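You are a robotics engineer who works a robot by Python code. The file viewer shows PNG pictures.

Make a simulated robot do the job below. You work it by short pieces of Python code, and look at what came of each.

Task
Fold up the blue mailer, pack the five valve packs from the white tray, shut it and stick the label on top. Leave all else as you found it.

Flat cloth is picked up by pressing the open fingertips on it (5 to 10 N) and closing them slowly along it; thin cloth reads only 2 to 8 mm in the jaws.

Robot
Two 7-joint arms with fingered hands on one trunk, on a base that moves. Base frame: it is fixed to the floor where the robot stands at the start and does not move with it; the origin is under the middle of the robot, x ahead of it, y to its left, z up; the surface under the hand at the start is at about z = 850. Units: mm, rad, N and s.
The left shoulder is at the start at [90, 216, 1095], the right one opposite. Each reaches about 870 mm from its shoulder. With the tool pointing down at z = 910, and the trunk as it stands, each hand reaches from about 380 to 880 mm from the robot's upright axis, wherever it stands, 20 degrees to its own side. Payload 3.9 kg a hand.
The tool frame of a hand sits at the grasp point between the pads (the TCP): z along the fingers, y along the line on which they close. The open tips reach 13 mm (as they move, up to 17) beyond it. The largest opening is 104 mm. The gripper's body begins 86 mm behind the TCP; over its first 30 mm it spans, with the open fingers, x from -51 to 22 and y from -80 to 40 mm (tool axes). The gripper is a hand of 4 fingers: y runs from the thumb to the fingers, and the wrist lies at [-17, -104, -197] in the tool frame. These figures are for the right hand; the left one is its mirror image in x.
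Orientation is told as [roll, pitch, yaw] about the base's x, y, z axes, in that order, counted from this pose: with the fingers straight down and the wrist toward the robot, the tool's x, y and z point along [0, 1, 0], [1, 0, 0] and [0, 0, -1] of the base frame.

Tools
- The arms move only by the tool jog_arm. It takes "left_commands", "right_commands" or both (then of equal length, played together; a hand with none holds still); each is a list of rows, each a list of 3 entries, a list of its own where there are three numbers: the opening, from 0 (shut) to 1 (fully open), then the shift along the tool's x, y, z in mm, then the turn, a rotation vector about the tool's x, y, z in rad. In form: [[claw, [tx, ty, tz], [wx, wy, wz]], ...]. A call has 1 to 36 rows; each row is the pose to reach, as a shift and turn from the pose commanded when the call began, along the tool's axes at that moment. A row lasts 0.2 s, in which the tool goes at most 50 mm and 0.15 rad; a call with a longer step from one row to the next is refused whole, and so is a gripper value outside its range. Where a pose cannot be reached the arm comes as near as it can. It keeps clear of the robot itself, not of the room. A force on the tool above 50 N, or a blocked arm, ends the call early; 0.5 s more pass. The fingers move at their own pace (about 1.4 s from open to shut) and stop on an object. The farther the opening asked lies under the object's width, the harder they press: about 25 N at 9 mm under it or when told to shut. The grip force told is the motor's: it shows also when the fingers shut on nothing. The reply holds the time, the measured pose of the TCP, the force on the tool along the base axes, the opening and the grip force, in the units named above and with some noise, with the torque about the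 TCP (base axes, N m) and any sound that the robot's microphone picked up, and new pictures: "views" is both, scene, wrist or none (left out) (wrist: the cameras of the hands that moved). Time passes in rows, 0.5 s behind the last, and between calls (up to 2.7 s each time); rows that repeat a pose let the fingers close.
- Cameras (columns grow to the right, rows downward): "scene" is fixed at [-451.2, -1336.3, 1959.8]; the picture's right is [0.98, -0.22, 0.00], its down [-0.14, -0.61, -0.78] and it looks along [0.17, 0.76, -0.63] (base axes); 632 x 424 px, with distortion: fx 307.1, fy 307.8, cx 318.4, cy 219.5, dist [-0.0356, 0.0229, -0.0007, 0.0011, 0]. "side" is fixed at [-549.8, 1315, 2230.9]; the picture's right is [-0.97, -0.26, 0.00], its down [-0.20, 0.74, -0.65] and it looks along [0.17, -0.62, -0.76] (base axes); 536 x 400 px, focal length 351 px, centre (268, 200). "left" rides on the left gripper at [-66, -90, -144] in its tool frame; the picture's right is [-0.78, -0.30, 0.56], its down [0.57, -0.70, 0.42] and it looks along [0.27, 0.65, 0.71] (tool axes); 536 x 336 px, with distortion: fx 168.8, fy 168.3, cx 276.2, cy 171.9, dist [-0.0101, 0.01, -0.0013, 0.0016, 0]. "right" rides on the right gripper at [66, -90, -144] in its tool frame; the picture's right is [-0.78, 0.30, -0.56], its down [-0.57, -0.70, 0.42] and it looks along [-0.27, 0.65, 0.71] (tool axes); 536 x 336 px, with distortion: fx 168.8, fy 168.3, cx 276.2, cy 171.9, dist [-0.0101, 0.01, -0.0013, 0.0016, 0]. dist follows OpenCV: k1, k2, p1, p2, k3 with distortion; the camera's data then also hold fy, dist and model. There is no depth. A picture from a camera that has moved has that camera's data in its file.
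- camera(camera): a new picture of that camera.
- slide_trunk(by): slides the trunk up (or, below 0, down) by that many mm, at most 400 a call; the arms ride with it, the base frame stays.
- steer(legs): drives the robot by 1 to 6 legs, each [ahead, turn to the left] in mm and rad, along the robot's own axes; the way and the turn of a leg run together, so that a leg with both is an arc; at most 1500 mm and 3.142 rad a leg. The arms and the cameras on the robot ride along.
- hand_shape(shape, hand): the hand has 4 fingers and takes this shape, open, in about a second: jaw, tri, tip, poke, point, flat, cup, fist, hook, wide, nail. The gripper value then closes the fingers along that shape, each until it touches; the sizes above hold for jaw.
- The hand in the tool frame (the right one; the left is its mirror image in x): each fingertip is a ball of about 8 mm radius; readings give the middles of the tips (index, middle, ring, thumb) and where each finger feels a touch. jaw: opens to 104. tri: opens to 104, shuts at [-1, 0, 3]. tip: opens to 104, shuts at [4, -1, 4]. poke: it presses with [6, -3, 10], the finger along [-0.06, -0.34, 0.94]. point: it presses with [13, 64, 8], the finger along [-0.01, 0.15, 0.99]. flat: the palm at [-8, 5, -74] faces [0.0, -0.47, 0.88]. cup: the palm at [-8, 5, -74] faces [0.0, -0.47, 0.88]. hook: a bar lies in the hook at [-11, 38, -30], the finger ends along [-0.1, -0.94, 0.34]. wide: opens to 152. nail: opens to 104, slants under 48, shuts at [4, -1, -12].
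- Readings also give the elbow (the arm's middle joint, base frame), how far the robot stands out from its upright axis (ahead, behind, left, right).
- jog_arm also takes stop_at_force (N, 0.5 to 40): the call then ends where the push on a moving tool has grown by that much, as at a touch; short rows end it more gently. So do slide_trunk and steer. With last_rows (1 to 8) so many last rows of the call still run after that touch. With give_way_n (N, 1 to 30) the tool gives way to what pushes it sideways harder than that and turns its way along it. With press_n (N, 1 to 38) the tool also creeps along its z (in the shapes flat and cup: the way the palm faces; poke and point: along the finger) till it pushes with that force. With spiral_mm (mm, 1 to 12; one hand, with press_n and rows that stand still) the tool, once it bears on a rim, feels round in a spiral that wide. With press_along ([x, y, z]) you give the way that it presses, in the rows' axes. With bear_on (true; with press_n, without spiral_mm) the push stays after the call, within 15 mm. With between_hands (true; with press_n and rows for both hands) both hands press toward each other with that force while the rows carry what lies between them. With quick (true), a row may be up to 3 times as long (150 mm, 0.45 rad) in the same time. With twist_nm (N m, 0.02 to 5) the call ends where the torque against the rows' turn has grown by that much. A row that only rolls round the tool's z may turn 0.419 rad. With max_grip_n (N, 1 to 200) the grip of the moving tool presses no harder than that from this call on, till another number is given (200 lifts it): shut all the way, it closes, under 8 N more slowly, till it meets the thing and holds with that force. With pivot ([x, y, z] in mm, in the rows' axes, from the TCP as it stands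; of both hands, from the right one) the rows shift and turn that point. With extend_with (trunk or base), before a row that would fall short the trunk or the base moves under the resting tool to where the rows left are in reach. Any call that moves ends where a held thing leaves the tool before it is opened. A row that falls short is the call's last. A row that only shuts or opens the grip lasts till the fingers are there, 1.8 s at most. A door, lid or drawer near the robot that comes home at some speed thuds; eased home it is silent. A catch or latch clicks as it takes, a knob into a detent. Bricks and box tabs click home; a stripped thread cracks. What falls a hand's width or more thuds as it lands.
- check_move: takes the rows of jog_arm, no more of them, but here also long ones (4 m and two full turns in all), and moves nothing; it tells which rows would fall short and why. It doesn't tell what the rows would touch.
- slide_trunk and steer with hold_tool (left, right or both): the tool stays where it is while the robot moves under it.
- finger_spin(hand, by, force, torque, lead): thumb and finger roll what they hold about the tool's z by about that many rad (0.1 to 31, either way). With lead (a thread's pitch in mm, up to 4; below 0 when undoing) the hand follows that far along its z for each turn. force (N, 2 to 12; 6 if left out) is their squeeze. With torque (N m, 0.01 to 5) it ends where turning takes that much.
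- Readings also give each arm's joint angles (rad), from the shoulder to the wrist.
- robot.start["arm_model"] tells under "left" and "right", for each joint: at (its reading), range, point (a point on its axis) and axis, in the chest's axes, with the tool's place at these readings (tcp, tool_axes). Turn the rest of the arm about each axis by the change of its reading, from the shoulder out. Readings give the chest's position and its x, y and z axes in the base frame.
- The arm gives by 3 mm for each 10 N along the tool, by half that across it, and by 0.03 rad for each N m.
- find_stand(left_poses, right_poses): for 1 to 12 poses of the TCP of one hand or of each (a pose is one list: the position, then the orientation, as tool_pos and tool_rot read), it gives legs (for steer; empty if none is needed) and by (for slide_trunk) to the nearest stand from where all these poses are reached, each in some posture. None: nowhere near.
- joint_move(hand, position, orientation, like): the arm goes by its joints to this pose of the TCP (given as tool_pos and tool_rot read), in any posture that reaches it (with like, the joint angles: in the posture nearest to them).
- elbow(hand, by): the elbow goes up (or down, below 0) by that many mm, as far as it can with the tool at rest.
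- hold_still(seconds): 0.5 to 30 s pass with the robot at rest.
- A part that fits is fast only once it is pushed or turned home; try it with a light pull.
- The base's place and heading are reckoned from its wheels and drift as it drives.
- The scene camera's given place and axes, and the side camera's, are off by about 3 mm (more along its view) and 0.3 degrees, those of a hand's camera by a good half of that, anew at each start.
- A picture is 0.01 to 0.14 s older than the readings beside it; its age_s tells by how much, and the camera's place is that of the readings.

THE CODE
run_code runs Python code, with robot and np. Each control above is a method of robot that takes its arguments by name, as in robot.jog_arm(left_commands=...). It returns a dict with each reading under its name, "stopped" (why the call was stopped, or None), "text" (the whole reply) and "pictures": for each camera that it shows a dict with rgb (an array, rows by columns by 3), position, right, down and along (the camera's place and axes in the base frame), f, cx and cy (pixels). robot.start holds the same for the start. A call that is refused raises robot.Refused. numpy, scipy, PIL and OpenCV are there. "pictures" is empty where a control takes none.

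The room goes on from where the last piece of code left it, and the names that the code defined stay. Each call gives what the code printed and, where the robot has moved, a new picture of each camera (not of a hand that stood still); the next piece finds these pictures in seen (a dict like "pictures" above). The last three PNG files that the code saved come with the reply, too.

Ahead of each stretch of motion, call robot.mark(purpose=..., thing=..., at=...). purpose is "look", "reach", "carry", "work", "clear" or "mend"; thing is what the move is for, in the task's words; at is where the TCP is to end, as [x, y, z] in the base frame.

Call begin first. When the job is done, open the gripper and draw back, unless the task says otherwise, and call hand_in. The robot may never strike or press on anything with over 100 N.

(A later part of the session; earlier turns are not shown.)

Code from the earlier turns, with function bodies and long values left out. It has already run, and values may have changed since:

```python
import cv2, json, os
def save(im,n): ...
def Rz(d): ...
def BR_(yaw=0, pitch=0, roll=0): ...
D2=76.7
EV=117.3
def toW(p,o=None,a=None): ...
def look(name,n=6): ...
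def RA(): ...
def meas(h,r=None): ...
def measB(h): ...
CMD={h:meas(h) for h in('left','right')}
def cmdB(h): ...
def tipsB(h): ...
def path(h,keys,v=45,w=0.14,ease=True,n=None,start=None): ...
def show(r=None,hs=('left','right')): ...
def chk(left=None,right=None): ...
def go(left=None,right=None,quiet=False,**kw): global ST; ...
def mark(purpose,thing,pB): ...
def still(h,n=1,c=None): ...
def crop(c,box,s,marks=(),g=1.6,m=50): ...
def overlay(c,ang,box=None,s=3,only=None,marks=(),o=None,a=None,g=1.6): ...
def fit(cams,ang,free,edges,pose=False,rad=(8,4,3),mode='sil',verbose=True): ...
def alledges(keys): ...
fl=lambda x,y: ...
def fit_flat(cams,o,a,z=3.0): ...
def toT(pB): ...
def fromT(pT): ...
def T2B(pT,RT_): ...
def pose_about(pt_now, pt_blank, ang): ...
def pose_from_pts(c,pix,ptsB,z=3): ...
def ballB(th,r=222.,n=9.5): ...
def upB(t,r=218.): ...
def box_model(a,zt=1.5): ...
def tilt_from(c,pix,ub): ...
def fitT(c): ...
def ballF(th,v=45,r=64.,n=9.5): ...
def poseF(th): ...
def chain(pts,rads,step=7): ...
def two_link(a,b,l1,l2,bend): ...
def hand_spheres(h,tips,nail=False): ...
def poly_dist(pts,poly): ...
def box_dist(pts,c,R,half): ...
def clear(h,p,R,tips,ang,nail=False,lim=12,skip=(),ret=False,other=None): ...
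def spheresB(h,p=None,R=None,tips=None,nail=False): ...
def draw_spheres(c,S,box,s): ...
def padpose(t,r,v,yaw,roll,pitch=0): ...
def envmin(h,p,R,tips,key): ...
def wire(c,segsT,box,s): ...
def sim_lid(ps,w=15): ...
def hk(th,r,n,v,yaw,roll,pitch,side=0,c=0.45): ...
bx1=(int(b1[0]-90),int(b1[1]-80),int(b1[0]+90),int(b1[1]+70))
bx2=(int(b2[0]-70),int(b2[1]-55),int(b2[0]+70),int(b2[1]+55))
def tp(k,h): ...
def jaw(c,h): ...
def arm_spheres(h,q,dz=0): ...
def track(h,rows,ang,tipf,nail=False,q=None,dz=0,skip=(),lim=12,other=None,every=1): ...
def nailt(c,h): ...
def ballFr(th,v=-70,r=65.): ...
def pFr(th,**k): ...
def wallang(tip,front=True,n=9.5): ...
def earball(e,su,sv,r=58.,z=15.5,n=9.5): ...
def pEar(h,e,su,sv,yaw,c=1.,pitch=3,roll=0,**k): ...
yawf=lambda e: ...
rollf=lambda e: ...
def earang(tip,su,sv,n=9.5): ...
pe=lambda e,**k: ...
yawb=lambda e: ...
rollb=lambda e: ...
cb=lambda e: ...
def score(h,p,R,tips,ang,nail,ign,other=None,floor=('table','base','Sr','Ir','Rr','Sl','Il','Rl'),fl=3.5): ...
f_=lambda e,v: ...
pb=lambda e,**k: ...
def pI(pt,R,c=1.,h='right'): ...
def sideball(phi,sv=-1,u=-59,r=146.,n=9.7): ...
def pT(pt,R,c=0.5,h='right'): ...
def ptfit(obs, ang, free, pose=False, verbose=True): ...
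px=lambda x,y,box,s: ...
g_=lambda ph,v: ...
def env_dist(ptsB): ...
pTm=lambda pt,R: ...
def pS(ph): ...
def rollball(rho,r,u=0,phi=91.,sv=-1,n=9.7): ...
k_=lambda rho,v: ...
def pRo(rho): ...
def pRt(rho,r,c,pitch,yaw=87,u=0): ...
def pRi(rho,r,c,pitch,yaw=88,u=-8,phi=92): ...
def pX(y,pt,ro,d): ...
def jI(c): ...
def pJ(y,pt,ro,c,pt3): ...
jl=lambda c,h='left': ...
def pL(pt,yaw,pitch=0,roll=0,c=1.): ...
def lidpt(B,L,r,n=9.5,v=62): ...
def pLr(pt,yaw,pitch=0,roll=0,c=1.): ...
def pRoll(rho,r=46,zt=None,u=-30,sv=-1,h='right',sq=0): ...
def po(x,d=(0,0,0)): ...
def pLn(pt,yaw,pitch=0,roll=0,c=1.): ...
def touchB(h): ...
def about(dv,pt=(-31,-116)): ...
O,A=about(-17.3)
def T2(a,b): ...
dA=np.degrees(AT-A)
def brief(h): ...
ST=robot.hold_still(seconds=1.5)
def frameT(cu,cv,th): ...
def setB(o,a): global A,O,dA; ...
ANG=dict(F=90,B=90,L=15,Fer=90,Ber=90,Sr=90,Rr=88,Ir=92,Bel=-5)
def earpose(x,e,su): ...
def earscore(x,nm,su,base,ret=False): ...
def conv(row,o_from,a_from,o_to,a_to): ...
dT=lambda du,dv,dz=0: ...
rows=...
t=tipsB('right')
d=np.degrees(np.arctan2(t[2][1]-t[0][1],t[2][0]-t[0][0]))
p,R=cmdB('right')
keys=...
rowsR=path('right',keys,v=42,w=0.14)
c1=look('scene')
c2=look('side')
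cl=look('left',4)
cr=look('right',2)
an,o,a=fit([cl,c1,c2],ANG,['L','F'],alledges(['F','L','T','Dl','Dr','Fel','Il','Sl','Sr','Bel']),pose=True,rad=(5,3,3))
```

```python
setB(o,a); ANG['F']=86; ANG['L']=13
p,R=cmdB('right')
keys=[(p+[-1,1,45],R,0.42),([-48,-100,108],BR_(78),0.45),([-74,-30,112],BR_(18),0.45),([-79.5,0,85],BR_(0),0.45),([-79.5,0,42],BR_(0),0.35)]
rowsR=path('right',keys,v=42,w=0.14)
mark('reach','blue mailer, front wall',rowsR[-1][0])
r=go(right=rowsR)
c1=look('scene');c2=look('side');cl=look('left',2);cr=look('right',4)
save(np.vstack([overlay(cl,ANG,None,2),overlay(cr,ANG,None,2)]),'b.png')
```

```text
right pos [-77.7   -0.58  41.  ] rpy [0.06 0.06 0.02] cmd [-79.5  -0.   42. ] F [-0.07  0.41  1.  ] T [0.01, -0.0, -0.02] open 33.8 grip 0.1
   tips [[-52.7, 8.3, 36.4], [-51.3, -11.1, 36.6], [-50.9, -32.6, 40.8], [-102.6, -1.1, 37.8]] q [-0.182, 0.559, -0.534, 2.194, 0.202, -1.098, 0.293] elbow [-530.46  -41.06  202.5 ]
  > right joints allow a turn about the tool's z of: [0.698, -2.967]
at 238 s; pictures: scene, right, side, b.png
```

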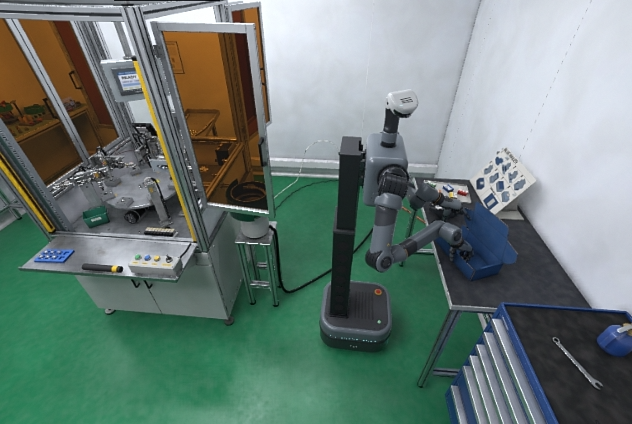

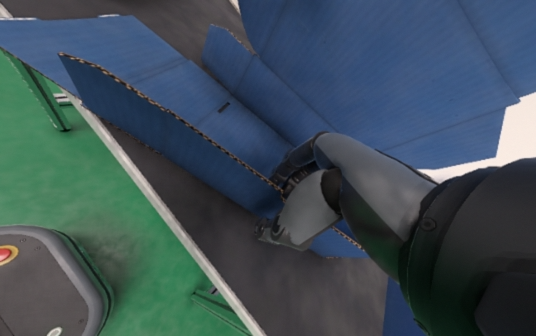

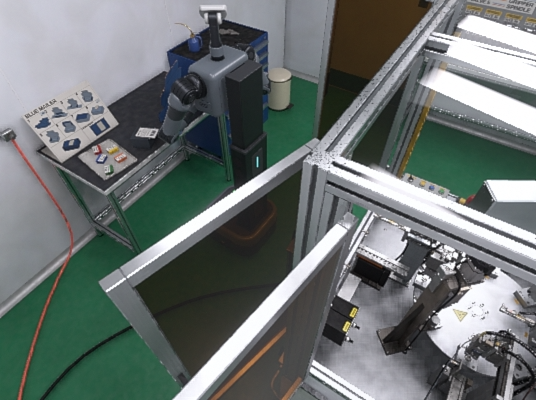

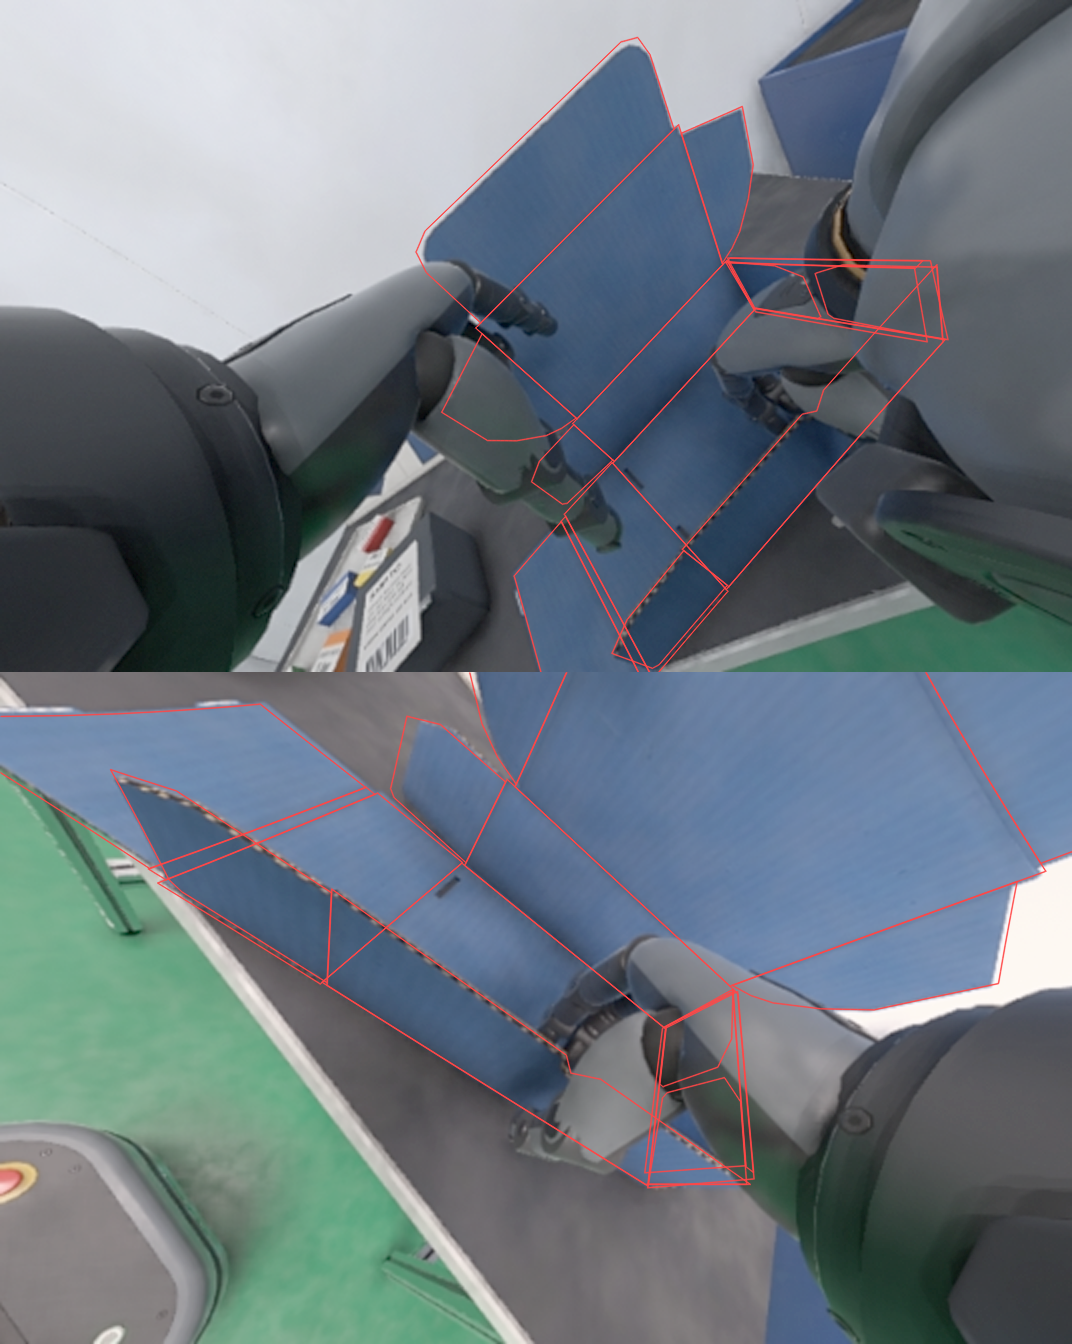

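```python
p,R=cmdB('right'); p=p+[-1,0,0]
mark('work','blue mailer, front wall',p+[0,0,-4])
r=go(right=[(p,R,0.)],quiet=True)
r=go(right=[(p+[0,0,-3],R,0.)])
oth=np.vstack([spheresB('right'),arm_spheres('right',np.array(ST['right_joint angles']))])
pl,Rl=cmdB('left'); print(tipsB('left')[0])
Ls=[13,3,-8,-19,-30,-40]
rowsL=[pLn(lidpt(90,L,130,v=80),-27,-22,0) for L in [19]+Ls]
track('left',rowsL,lambda i:dict(ANG,L=([13]+Ls)[i]),nailt,nail=True,lim=30,other=oth)
chk(left=rowsL)
```

```text
right pos [-78.62  -0.72  37.3 ] rpy [0.06 0.06 0.02] cmd [-80.5  -0.   39. ] F [-0.29  0.12  0.7 ] T [0.0, 0.0, 0.02] open 0.0 grip 4.4
   tips [[-71.8, 6.3, 32.2], [-72.0, -11.7, 32.9], [-70.3, -31.2, 37.7], [-89.0, 0.1, 34.1]] q [-0.185, 0.559, -0.536, 2.19, 0.199, -1.091, 0.291] elbow [-526.65  -37.14  202.7 ]
  > right_touch: [[6.4, -0.1, 4.9], [-10.8, -0.1, 5.6], -, [-0.6, -2.7, 2.4]]
  > right joints allow a turn about the tool's z of: [0.873, -2.967]
[ -5.57  75.96 201.43]
0 [ -1. 116. 184.] q [ 0.4  0.5 -1.1  2.2 -0.4 -1.5  1.2]   | index_tip/L:-5 index/L:-5 index/T:-5 index_tip/T:-4 middle/L:14 middle/T:16 middle/Dl:16
1 [ 13. 116. 187.] q [ 0.4  0.5 -1.1  2.2 -0.4 -1.5  1.2]   | index/T:-10 index/L:-2 index_tip/L:-1 index_tip/T:-0 middle/L:3 middle/T:5 middle/Dl:6
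2 [ 35. 116. 188.] q [ 0.4  0.5 -1.1  2.2 -0.4 -1.5  1.2]   | index/T:-9 index/L:-6 index_tip/L:-4 index_tip/T:-3 middle/L:5 middle/Dl:7 middle/T:8
3 [ 60. 116. 185.] q [ 0.4  0.5 -1.   2.1 -0.3 -1.4  1.2]   | index/T:-8 index/L:-8 index_tip/L:-7 index_tip/T:-5 middle/Dl:8 middle/L:8 ring/Dl:10
4 [ 84. 116. 178.] q [ 0.4  0.6 -1.   2.1 -0.3 -1.3  1.2]   | index/L:-10 index_tip/L:-9 index/T:-5 index_tip/T:-4 middle/Dl:9 ring/Dl:9 middle/L:11
5 [106. 116. 166.] q [ 0.4  0.6 -1.   2.  -0.3 -1.3  1.2]   | index/L:-7 index_tip/L:-6 index/T:-2 index_tip/T:-1 ring/Dl:10 middle/Dl:11 middle/L:12
6 [124. 116. 151.] q [ 0.4  0.6 -1.   2.  -0.2 -1.2  1.2]   | index_tip/L:-7 index/L:-5 index/T:1 index_tip/T:2 ring/Dl:10 middle/Dl:11 middle/L:13
7 rows: every row is in reach
left fingertips at the last pose, as now bent (base frame): [[667.0, -353.0, 1021.0], [606.0, -303.0, 1044.0], [607.0, -283.0, 1050.0], [569.0, -300.0, 979.0]]
at 239 s; pictures: scene, right, side
```

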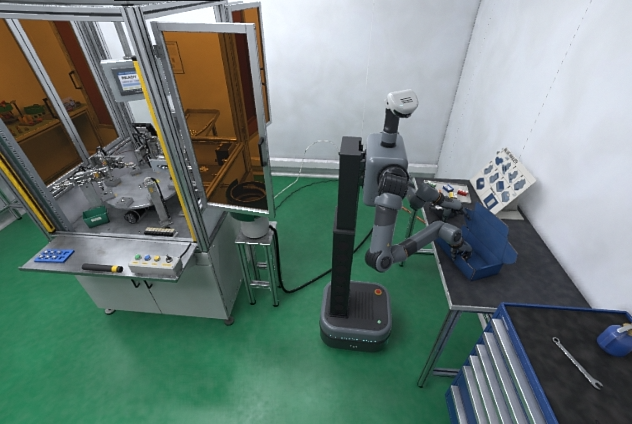

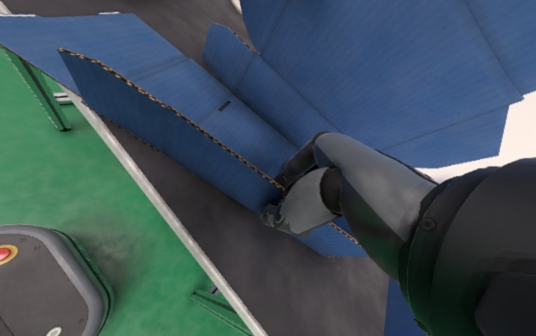

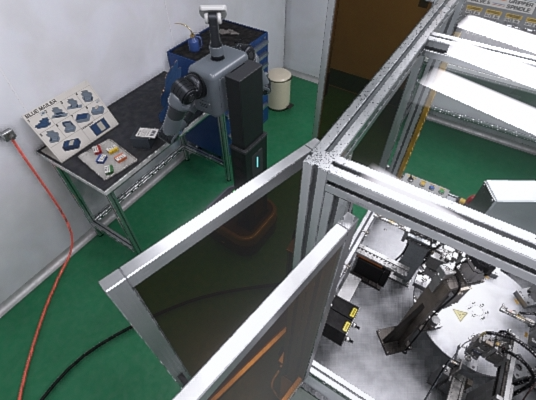

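```python
rowsL=[pLn(lidpt(90,L,130,n=-9.5,v=80),-27,-22,0) for L in [19]+Ls]
track('left',rowsL,lambda i:dict(ANG,L=([13]+Ls)[i]),nailt,nail=True,lim=20,other=oth)
mark('reach','blue mailer, lid',rowsL[1][0])
pr,Rr_=cmdB('right')
r=go(rowsL[:2],[(pr+[0,0,-1],Rr_,0.),(pr+[0,0,-3],Rr_,0.)])
```

```text
0 [-19. 116. 178.] q [ 0.4  0.5 -1.2  2.2 -0.5 -1.6  1.3]   | index_tip/L:14 index/L:14 index/T:14 index_tip/T:15
1 [ -6. 116. 182.] q [ 0.4  0.5 -1.2  2.2 -0.4 -1.5  1.2]   | index_tip/L:0 index/L:0 index/T:0 index_tip/T:1 middle/L:19
2 [ 16. 116. 187.] q [ 0.4  0.5 -1.1  2.2 -0.4 -1.5  1.2]   | index_tip/L:0 index/L:3 index/T:4 index_tip/T:4
3 [ 41. 116. 188.] q [ 0.4  0.5 -1.1  2.2 -0.3 -1.5  1.2]   | index_tip/L:0 index/L:6 index/T:7 index_tip/T:7
4 [ 66. 116. 184.] q [ 0.4  0.6 -1.   2.1 -0.3 -1.4  1.2]   | index_tip/L:0 index/L:10 index_tip/T:10 index/T:10
5 [ 90. 116. 175.] q [ 0.4  0.6 -1.   2.1 -0.3 -1.3  1.2]   | index_tip/L:-0 index_tip/T:12 index/L:12 index/T:13
6 [109. 116. 164.] q [ 0.4  0.6 -1.   2.  -0.3 -1.3  1.2]   | index_tip/L:0 index_tip/T:13 index/L:14 index/T:16
left pos [ -4.9  115.64 184.8 ] rpy [ -0.06 -22.06 -26.68] cmd [ -5.76 115.87 182.36] F [ 0.21 -1.22  0.4 ] T [0.01, -0.0, -0.03] open 99.5 grip 0.0
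   tips [[38.0, 81.2, 204.3], [-18.6, 135.1, 225.6], [-15.8, 155.3, 232.1], [-54.4, 140.4, 161.5]] q [0.384, 0.49, -1.164, 2.204, -0.445, -1.55, 1.253] elbow [-103.75  531.31  213.6 ]
right pos [-79.2   -0.47  36.5 ] rpy [-0.11 -0.23  0.07] cmd [-80.5  -0.   36. ] F [-0.35  0.63  4.3 ] T [-0.02, -0.04, 0.05] open 0.0 grip 16.1
   tips [[-74.1, 6.3, 32.3], [-73.1, -11.0, 33.1], [-73.6, -30.2, 36.8], [-88.1, -0.7, 34.5]] q [-0.188, 0.559, -0.538, 2.189, 0.197, -1.082, 0.29] elbow [-531.71  -36.35  202.9 ]
  > right_touch: [[6.5, -0.8, 4.2], [-10.9, 1.1, 4.7], [-29.6, -0.9, 0.8], [-0.9, -3.6, 2.7]]
  > left joints allow a turn about the tool's z of: [5.411, -0.873]
  > right joints allow a turn about the tool's z of: [1.222, -2.967]
at 241 s; pictures: scene, left, side
```

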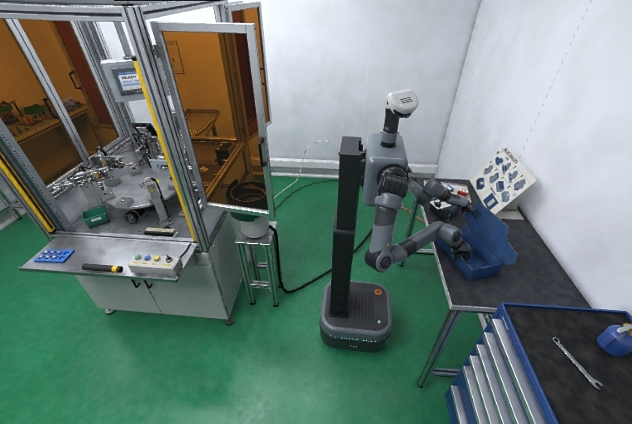

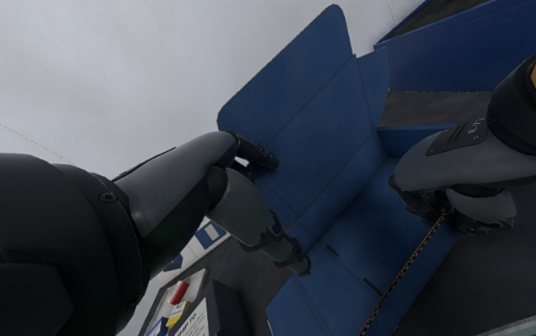

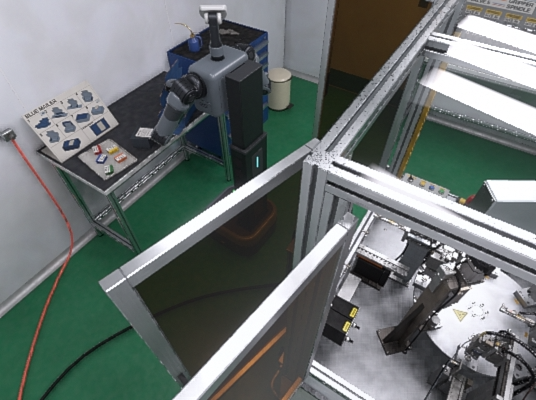

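```python
pr,Rr_=cmdB('right')
mark('work','blue mailer, lid',rowsL[-1][0])
r=go(rowsL[2:],[(pr+[0,0,-1.5],Rr_,0.)])
c1=look('scene');c2=look('side');cr=look('right',2)
an,o,a=fit([cr,c1,c2],dict(ANG,L=-36),['L','B'],alledges(['L','T','Dl','Dr','Bel']),pose=False,rad=(8,4,3))
save(np.hstack([overlay(c1,an,bx1,4)[:600],cv2.resize(overlay(c2,an,bx2,5),(764,600))]),'a.png')
save(overlay(cr,an,None,2),'b.png')
```

```text
left pos [110.19 117.84 164.4 ] rpy [  0.06 -21.94 -27.03] cmd [109.02 115.87 163.52] F [-2.68  0.4   0.7 ] T [-0.05, -0.06, -0.05] open 104.3 grip 0.0
   tips [[154.7, 81.2, 183.5], [96.7, 137.3, 205.3], [99.5, 157.5, 211.8], [60.8, 142.9, 141.2]] q [0.445, 0.583, -0.972, 2.009, -0.246, -1.271, 1.21] elbow [-81.57 544.77 237.3 ]
right pos [-79.29  -0.36  36.3 ] rpy [-0.11 -0.34  0.19] cmd [-80.5  -0.   34.5] F [ 3.15 -0.74  4.2 ] T [-0.02, -0.03, 0.1] open 0.0 grip 15.4
   tips [[-72.9, 6.7, 32.0], [-73.1, -10.9, 33.0], [-74.9, -29.9, 36.3], [-88.2, -0.6, 34.2]] q [-0.188, 0.559, -0.538, 2.187, 0.194, -1.079, 0.29] elbow [-533.38  -34.62  199.6 ]
  > left_touch: [[-7.2, 66.9, 6.5], -, -, -]
  > right_touch: [[6.5, 1.0, 4.8], [-10.3, 0.1, 4.6], [-29.8, -0.7, 1.3], [0.2, -2.8, 1.3]]
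  > left joints allow a turn about the tool's z of: [4.887, -1.396]
  > right joints allow a turn about the tool's z of: [1.396, -3.316]
{'L': -34.0, 'B': 87.1} n [22, 43, 69] med 0.62
at 242 s; pictures: scene, left, side, a.png, b.png
```

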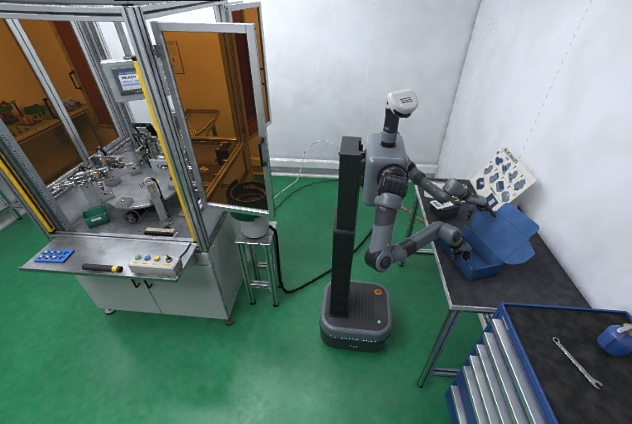

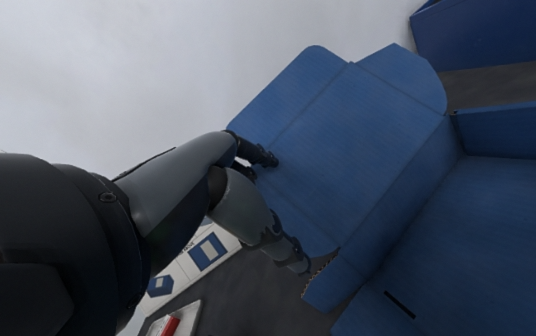

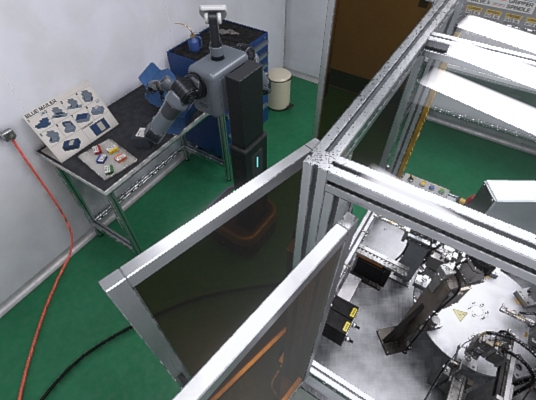

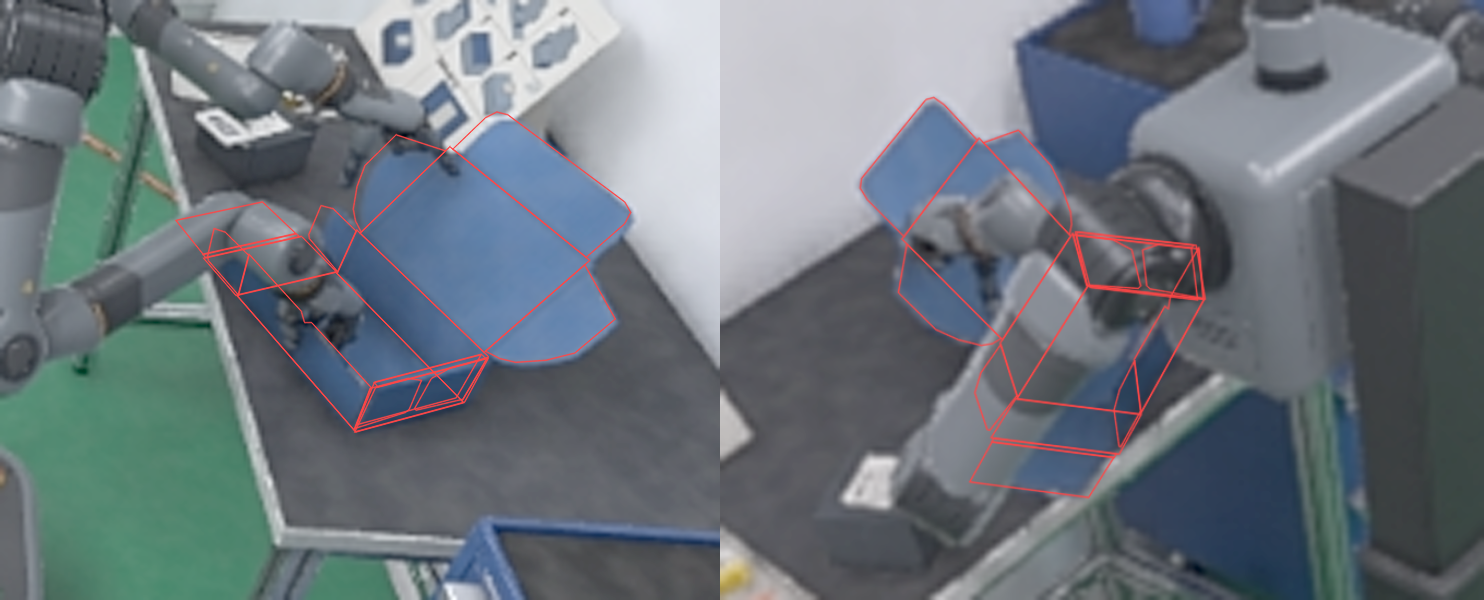

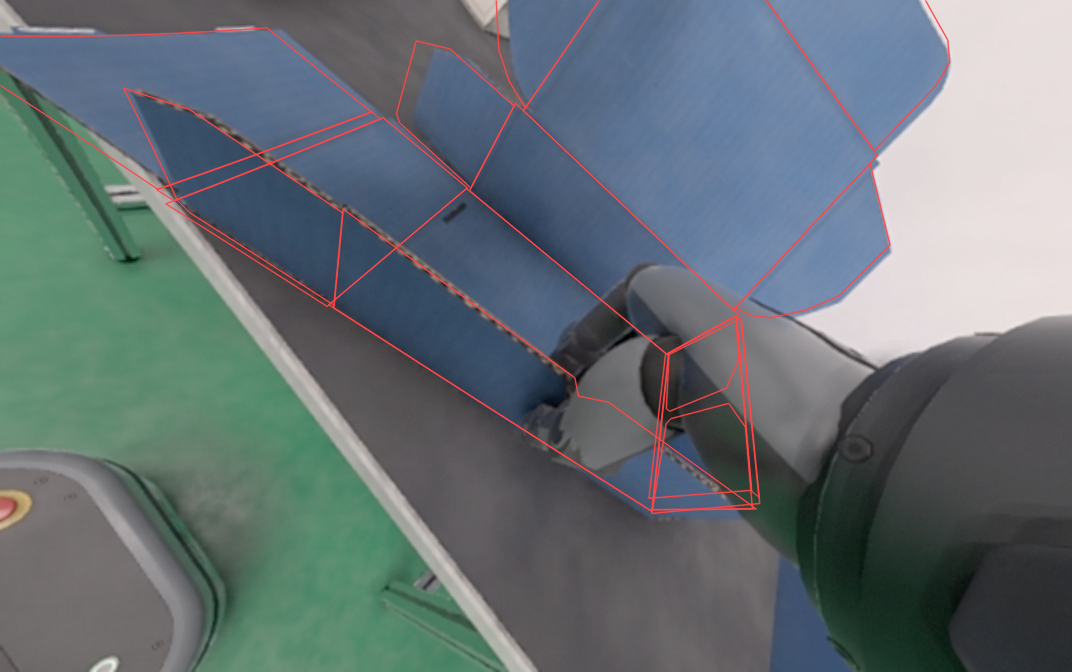

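```python
xB=np.array([-45,-6,-23,-1,-5,11.])
Rb=earpose(xB,0,1)[1]
keys=[pLn(lidpt(90,-22,130,n=-9.5,v=82),-29,-20,-3),pLn(lidpt(90,2,126,n=-9.5,v=95),-33,-17,-8),pLn([42,140,165],-40,-10,-17),pLn([55,178,118],-45,-6,-23)]
rowsL=path('left',keys,v=35,w=0.12)
track('left',rowsL,dict(ANG,L=-3,B=88),nailt,nail=True,lim=20,other=oth)
mark('reach','blue mailer, back left ear',rowsL[-1][0])
r=go(rowsL)
c1=look('scene');c2=look('side');cr=look('right',2);cl=look('left',2)
an,o,a=fit([cr,c1,c2],dict(ANG,L=-10,B=88),['L','B','Bel','F'],alledges(['L','T','Dl','Dr','Bel','F','Fel','Il','Sl']),pose=True,rad=(12,6,3))
save(np.hstack([overlay(c1,an,bx1,4,o=o,a=a)[:600],cv2.resize(overlay(c2,an,bx2,5,o=o,a=a),(764,600))]),'a.png')
save(np.vstack([overlay(cr,an,None,2,o=o,a=a),overlay(cl,an,None,2,o=o,a=a)]),'b.png')
```

```text
0 [ 96. 117. 174.] q [ 0.4  0.6 -1.   2.1 -0.2 -1.3  1.2]   | index/T:-9 middle_tip/Dl:-8 middle/Dl:-5 ring/Dl:-4 palm/T:-4 ring_tip/Dl:-4 middle/L:10
1 [ 65. 121. 184.] q [ 0.4  0.6 -1.   2.2 -0.2 -1.3  1.2]   | index/T:-11 middle/Dl:-3 index/L:-2 ring/Dl:2 middle/L:3 index_tip/L:3 index_tip/T:5
2 [ 33. 130. 186.] q [ 0.3  0.6 -1.   2.3 -0.2 -1.3  1.2]   | index_tip/L:6 index/L:10 index/T:11 index_tip/T:12 index/Dl:16 index_tip/Dl:16
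3 [ 15. 147. 183.] q [ 0.3  0.7 -0.9  2.4 -0.  -1.2  1.1]   | 
4 [  7. 172. 166.] q [ 0.2  0.9 -0.8  2.4  0.1 -1.1  1.1]   | 
5 [  7. 196. 145.] q [ 0.1  1.  -0.8  2.4  0.3 -0.9  1. ]   | 
6 [ 16. 218. 122.] q [ 0.1  1.1 -0.7  2.4  0.4 -0.7  1. ]   | 
7 [ 23. 228. 110.] q [ 0.1  1.1 -0.7  2.3  0.5 -0.6  0.9]   | index/Dl:16 index_tip/Dl:17
left pos [ 20.13 228.87 109.2 ] rpy [-22.8   -5.84 -44.9 ] cmd [ 22.57 227.71 109.96] F [-0.69  0.15  0.3 ] T [0.01, -0.01, 0.0] open 99.1 grip 0.1
   tips [[51.8, 180.0, 116.5], [34.3, 254.3, 146.4], [46.6, 271.9, 146.4], [-22.4, 270.7, 102.4]] q [0.077, 1.133, -0.744, 2.328, 0.539, -0.649, 0.902] elbow [-125.98  699.77  318.2 ]
  > right_touch: [[6.7, 1.0, 3.9], [-11.1, 0.7, 4.2], [-29.8, -1.6, 1.3], [0.9, -2.5, 2.3]]
  > left joints allow a turn about the tool's z of: [0.349, -2.094]
{'L': -6.6, 'B': 82.5, 'Bel': -11.6, 'F': 85.7} n [94, 99, 83] med 0.57 ('pose', array([-1.97, -0.28]), np.float64(-1.94))
at 244 s; pictures: scene, left, side, a.png, b.png
```

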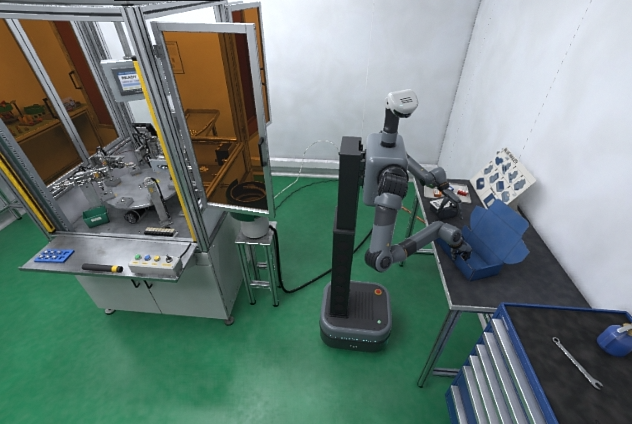

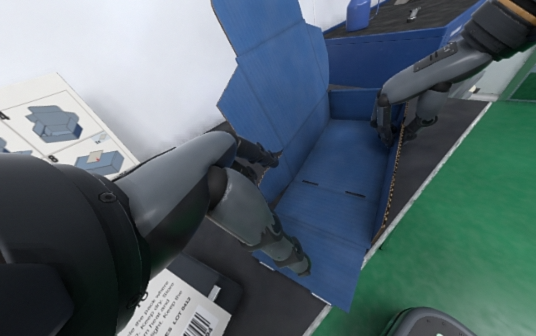

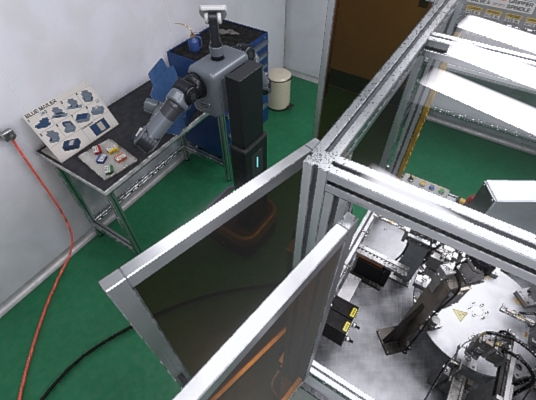

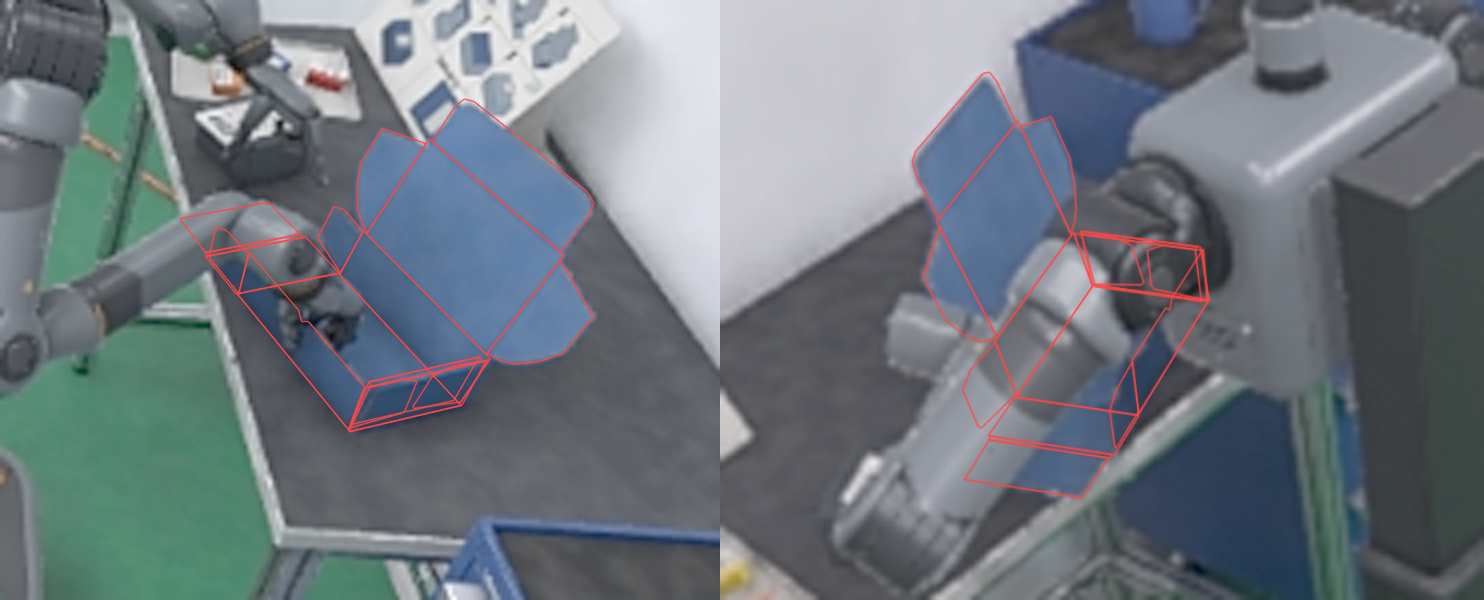

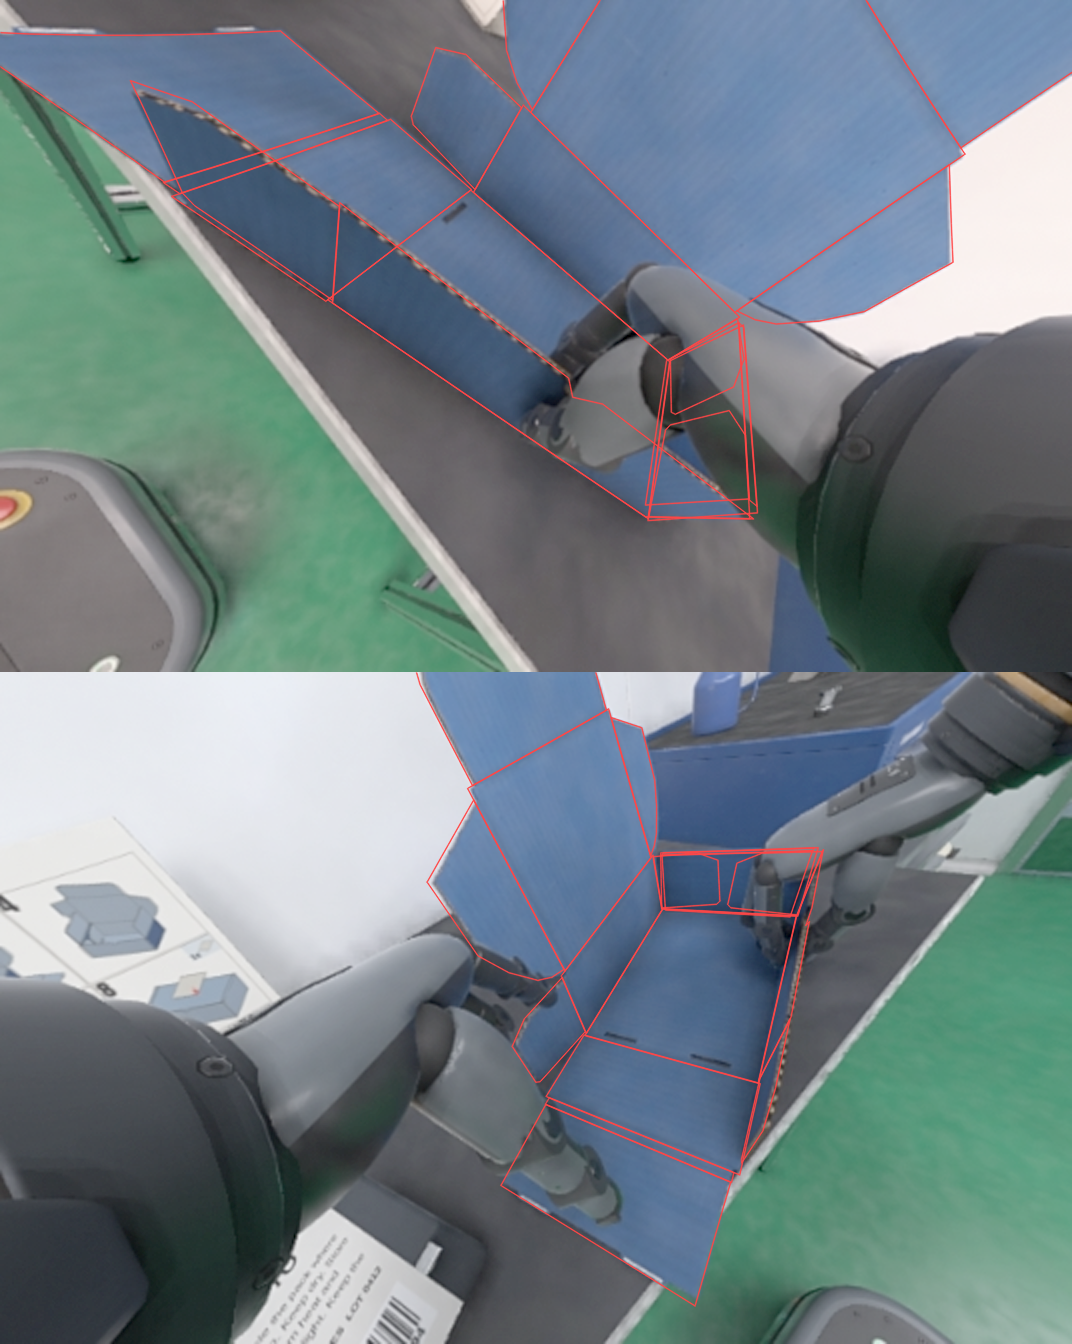

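```python
setB(o,a); ANG.update(an); print(ANG,toT(np.zeros(3)),-dA)
oth=np.vstack([spheresB('right'),arm_spheres('right',np.array(ST['right_joint angles']))])
def pt_on(k,x,y,n,ang):
    _,T=box_model(ang); return (T[k]@np.array([x,y,1.5+n,1]))[:3]
def earrow(nm,e,x,h=46,r=58,n=9.5,ang=None):
    a_=dict(ANG if ang is None else ang); a_[nm]=e; su=1 if nm[0]=='B' else -1; s=np.clip(e,0,150)/145
    return pLn(pt_on(nm,su*(D2+h),EV+r,-n,a_),x[0]+s*x[3],x[1]+s*x[4],x[2]+s*x[5])
xB=np.array([-45,-6,-23,0,-4,10.])
e0=earrow('Bel',-12,xB,n=17)
tip0=e0[0]+e0[1]@nailt(1,'left')[0]; print(tip0)
keys=[pLn([88,192,92],-45,-6,-23),pLn(tip0+[2,6,22],-45,-6,-23),e0]
app=path('left',keys,v=30)
ES=[-10,5,22,40,58,76,94,112,128,140,147]
sw=[earrow('Bel',e,xB) for e in ES]
rowsL=app+sw
track('left',rowsL,lambda i:dict(ANG,Bel=-12 if i<len(app) else ES[i-len(app)]),nailt,nail=True,lim=14,other=oth)
chk(left=rowsL)
```

```text
{'F': np.float64(85.70523122726532), 'B': np.float64(82.46405462061792), 'L': np.float64(-6.6289571376719145), 'Fer': 90, 'Ber': 90, 'Sr': 90, 'Rr': 88, 'Ir': 92, 'Bel': np.float64(-11.602976075158091)} [-47.79 -37.5    0.  ] 19.842804723604797
[111.17 170.5   43.34]
0 [ 28. 235. 104.] q [ 0.1  1.2 -0.7  2.3  0.6 -0.6  0.9]   | 
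1 [ 50. 242.  88.] q [ 0.2  1.2 -0.8  2.2  0.7 -0.5  0.8]   | 
2 [ 72. 235.  71.] q [ 0.2  1.1 -0.8  2.1  0.8 -0.5  0.7]   | index_tip/Bel:10
3 [ 81. 223.  49.] q [ 0.3  1.1 -0.9  2.   0.8 -0.5  0.7]   | index_tip/Bel:7 index/Bel:12
4 [ 79. 220.  35.] q [ 0.3  1.  -0.9  2.   0.7 -0.5  0.7]   | index_tip/Bel:8 index/Bel:8
5 [ 70. 222.  37.] q [ 0.2  1.  -0.9  2.   0.7 -0.5  0.7]   | index_tip/Bel:-0 index/Bel:1
6 [ 55. 226.  38.] q [ 0.2  1.  -0.9  2.   0.6 -0.5  0.7]   | index_tip/Bel:0 index/Bel:2
7 [ 38. 224.  40.] q [ 0.1  1.  -0.8  2.1  0.5 -0.5  0.8]   | index_tip/Bel:0 index/Bel:4
8 [ 21. 218.  42.] q [ 0.1  1.  -0.8  2.1  0.4 -0.6  0.8]   | index_tip/Bel:0 index/Bel:4
9 [  7. 206.  44.] q [ 0.   0.9 -0.8  2.2  0.3 -0.6  0.8]   | index_tip/Bel:-0 index/Bel:4
10 [ -3. 190.  45.] q [ 0.   0.8 -0.9  2.2  0.2 -0.7  0.8]   | index_tip/Bel:0 index/Bel:4
11 [ -7. 172.  45.] q [ 0.1  0.8 -0.9  2.1  0.2 -0.7  0.8]   | index_tip/Bel:-0 index/Bel:4
12 [ -6. 154.  45.] q [ 0.1  0.7 -0.9  2.1  0.1 -0.8  0.8]   | index_tip/Bel:-0 index/Bel:4
13 [ -0. 139.  44.] q [ 0.1  0.7 -0.9  2.1  0.1 -0.8  0.8]   | index_tip/Bel:-0 index/Bel:3
14 [  6. 129.  43.] q [ 0.1  0.6 -0.9  2.   0.1 -0.8  0.8]   | index_tip/Bel:0 index/Bel:2
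15 [ 11. 123.  42.] q [ 0.2  0.6 -0.9  2.   0.1 -0.8  0.8]   | index_tip/Bel:-0 index/Bel:2
16 rows: every row is in reach
left fingertips at the last pose, as now bent (base frame): [[544.0, -370.0, 903.0], [517.0, -300.0, 935.0], [527.0, -282.0, 937.0], [466.0, -283.0, 882.0]]
at 244 s; pictures: scene, side
```

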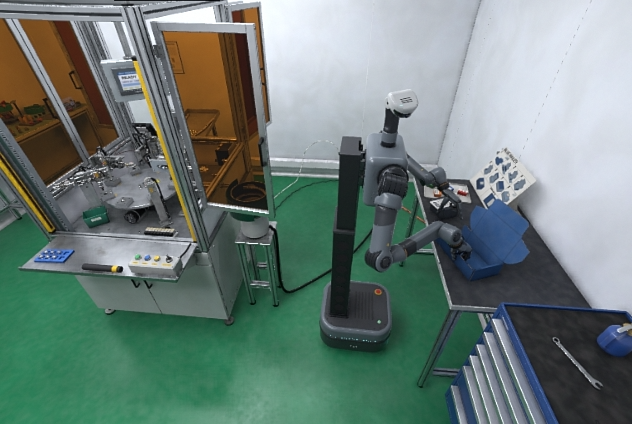

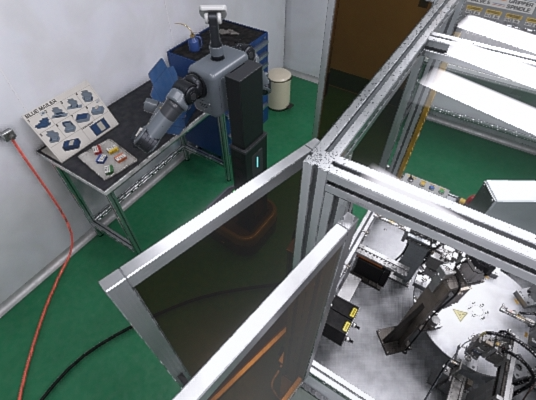

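```python
mark('reach','blue mailer, back left ear',app[-1][0])
r=go(app,quiet=True); brief('left')
mark('work','blue mailer, back left ear',sw[-1][0])
r=go(sw)
c1=look('scene');cr=look('right',2);cl=look('left',2)
an=dict(ANG,Bel=140)
save(np.vstack([overlay(cr,an,None,2),overlay(cl,an,None,2)]),'b.png')
```

```text
Traceback (most recent call last):
  File "code164", line 3, in <module>
    r=go(app,quiet=True); brief('left')
                          ~~~~~^^^^^^^^
  File "code145", line 3, in brief
    t=tipsB(h); print(h,'tip',np.round(t[0],1),'touch',touchB(h)[0],'F',np.round(RA().T@np.array(ST[h+'_force']),1),[l for l in ST['text'].split('\n') if 'sound' in l or 'click' in l or 'stopped' in l])
                                                       ~~~~~~~~~^^^
IndexError: list index out of range
at 246 s; pictures: scene, left, side
```

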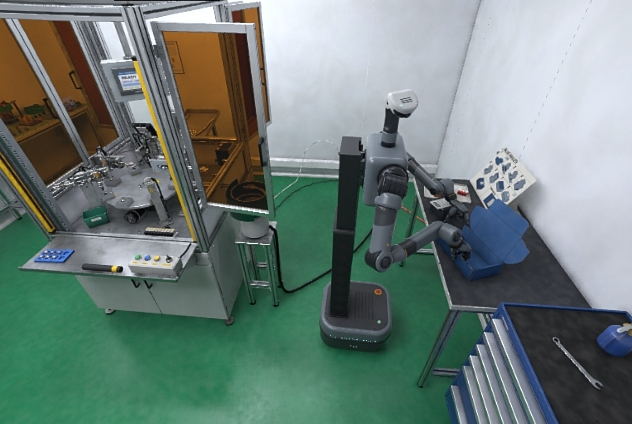

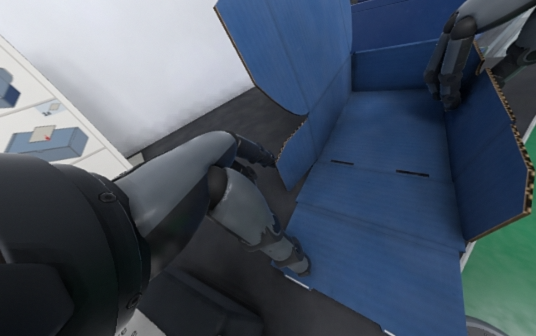

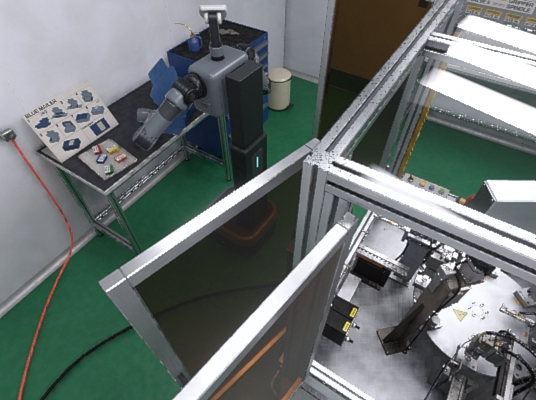

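```python
def brief(h):
    t=tipsB(h); print(h,'tip',np.round(t[0],1),'th',np.round(t[3],1),'touch',touchB(h),'F',np.round(RA().T@np.array(ST[h+'_force']),1),[l for l in ST['text'].split('\n') if 'heard' in l or 'stopped' in l])
brief('left')
if np.linalg.norm(tipsB('left')[0]-tip0)<6:
    mark('work','blue mailer, back left ear',sw[-1][0])
    r=go(sw)
    c1=look('scene');cr=look('right',2);cl=look('left',2)
    an=dict(ANG,Bel=140)
    save(np.vstack([overlay(cr,an,None,2),overlay(cl,an,None,2)]),'b.png')
```

```text
left tip [109.5 175.9  43.8] th [ 35.2 266.6  29.5] touch [] F [ 0.6  0.7 -0.4] []
left pos [ 12.58 123.25  45.  ] rpy [-12.95  -9.85 -45.03] cmd [ 11.43 123.41  42.31] F [-0.5  -0.08  0.  ] T [0.05, -0.01, -0.05] open 97.2 grip 0.1
   tips [[38.5, 81.6, 51.4], [19.6, 146.2, 85.7], [31.2, 163.9, 89.0], [-29.3, 164.8, 34.0]] q [0.168, 0.614, -0.929, 1.998, 0.087, -0.813, 0.852] elbow [-164.41  588.47  212.1 ]
  > left_touch: [[-6.5, 54.9, 11.9], -, -, -]
  > right_touch: [[6.8, -0.2, 3.9], [-11.0, -0.2, 4.1], [-30.0, -0.9, 0.1], [0.5, -3.0, 1.8]]
  > left joints allow a turn about the tool's z of: [0.873, -1.396]
at 248 s; pictures: scene, left, side, b.png
```

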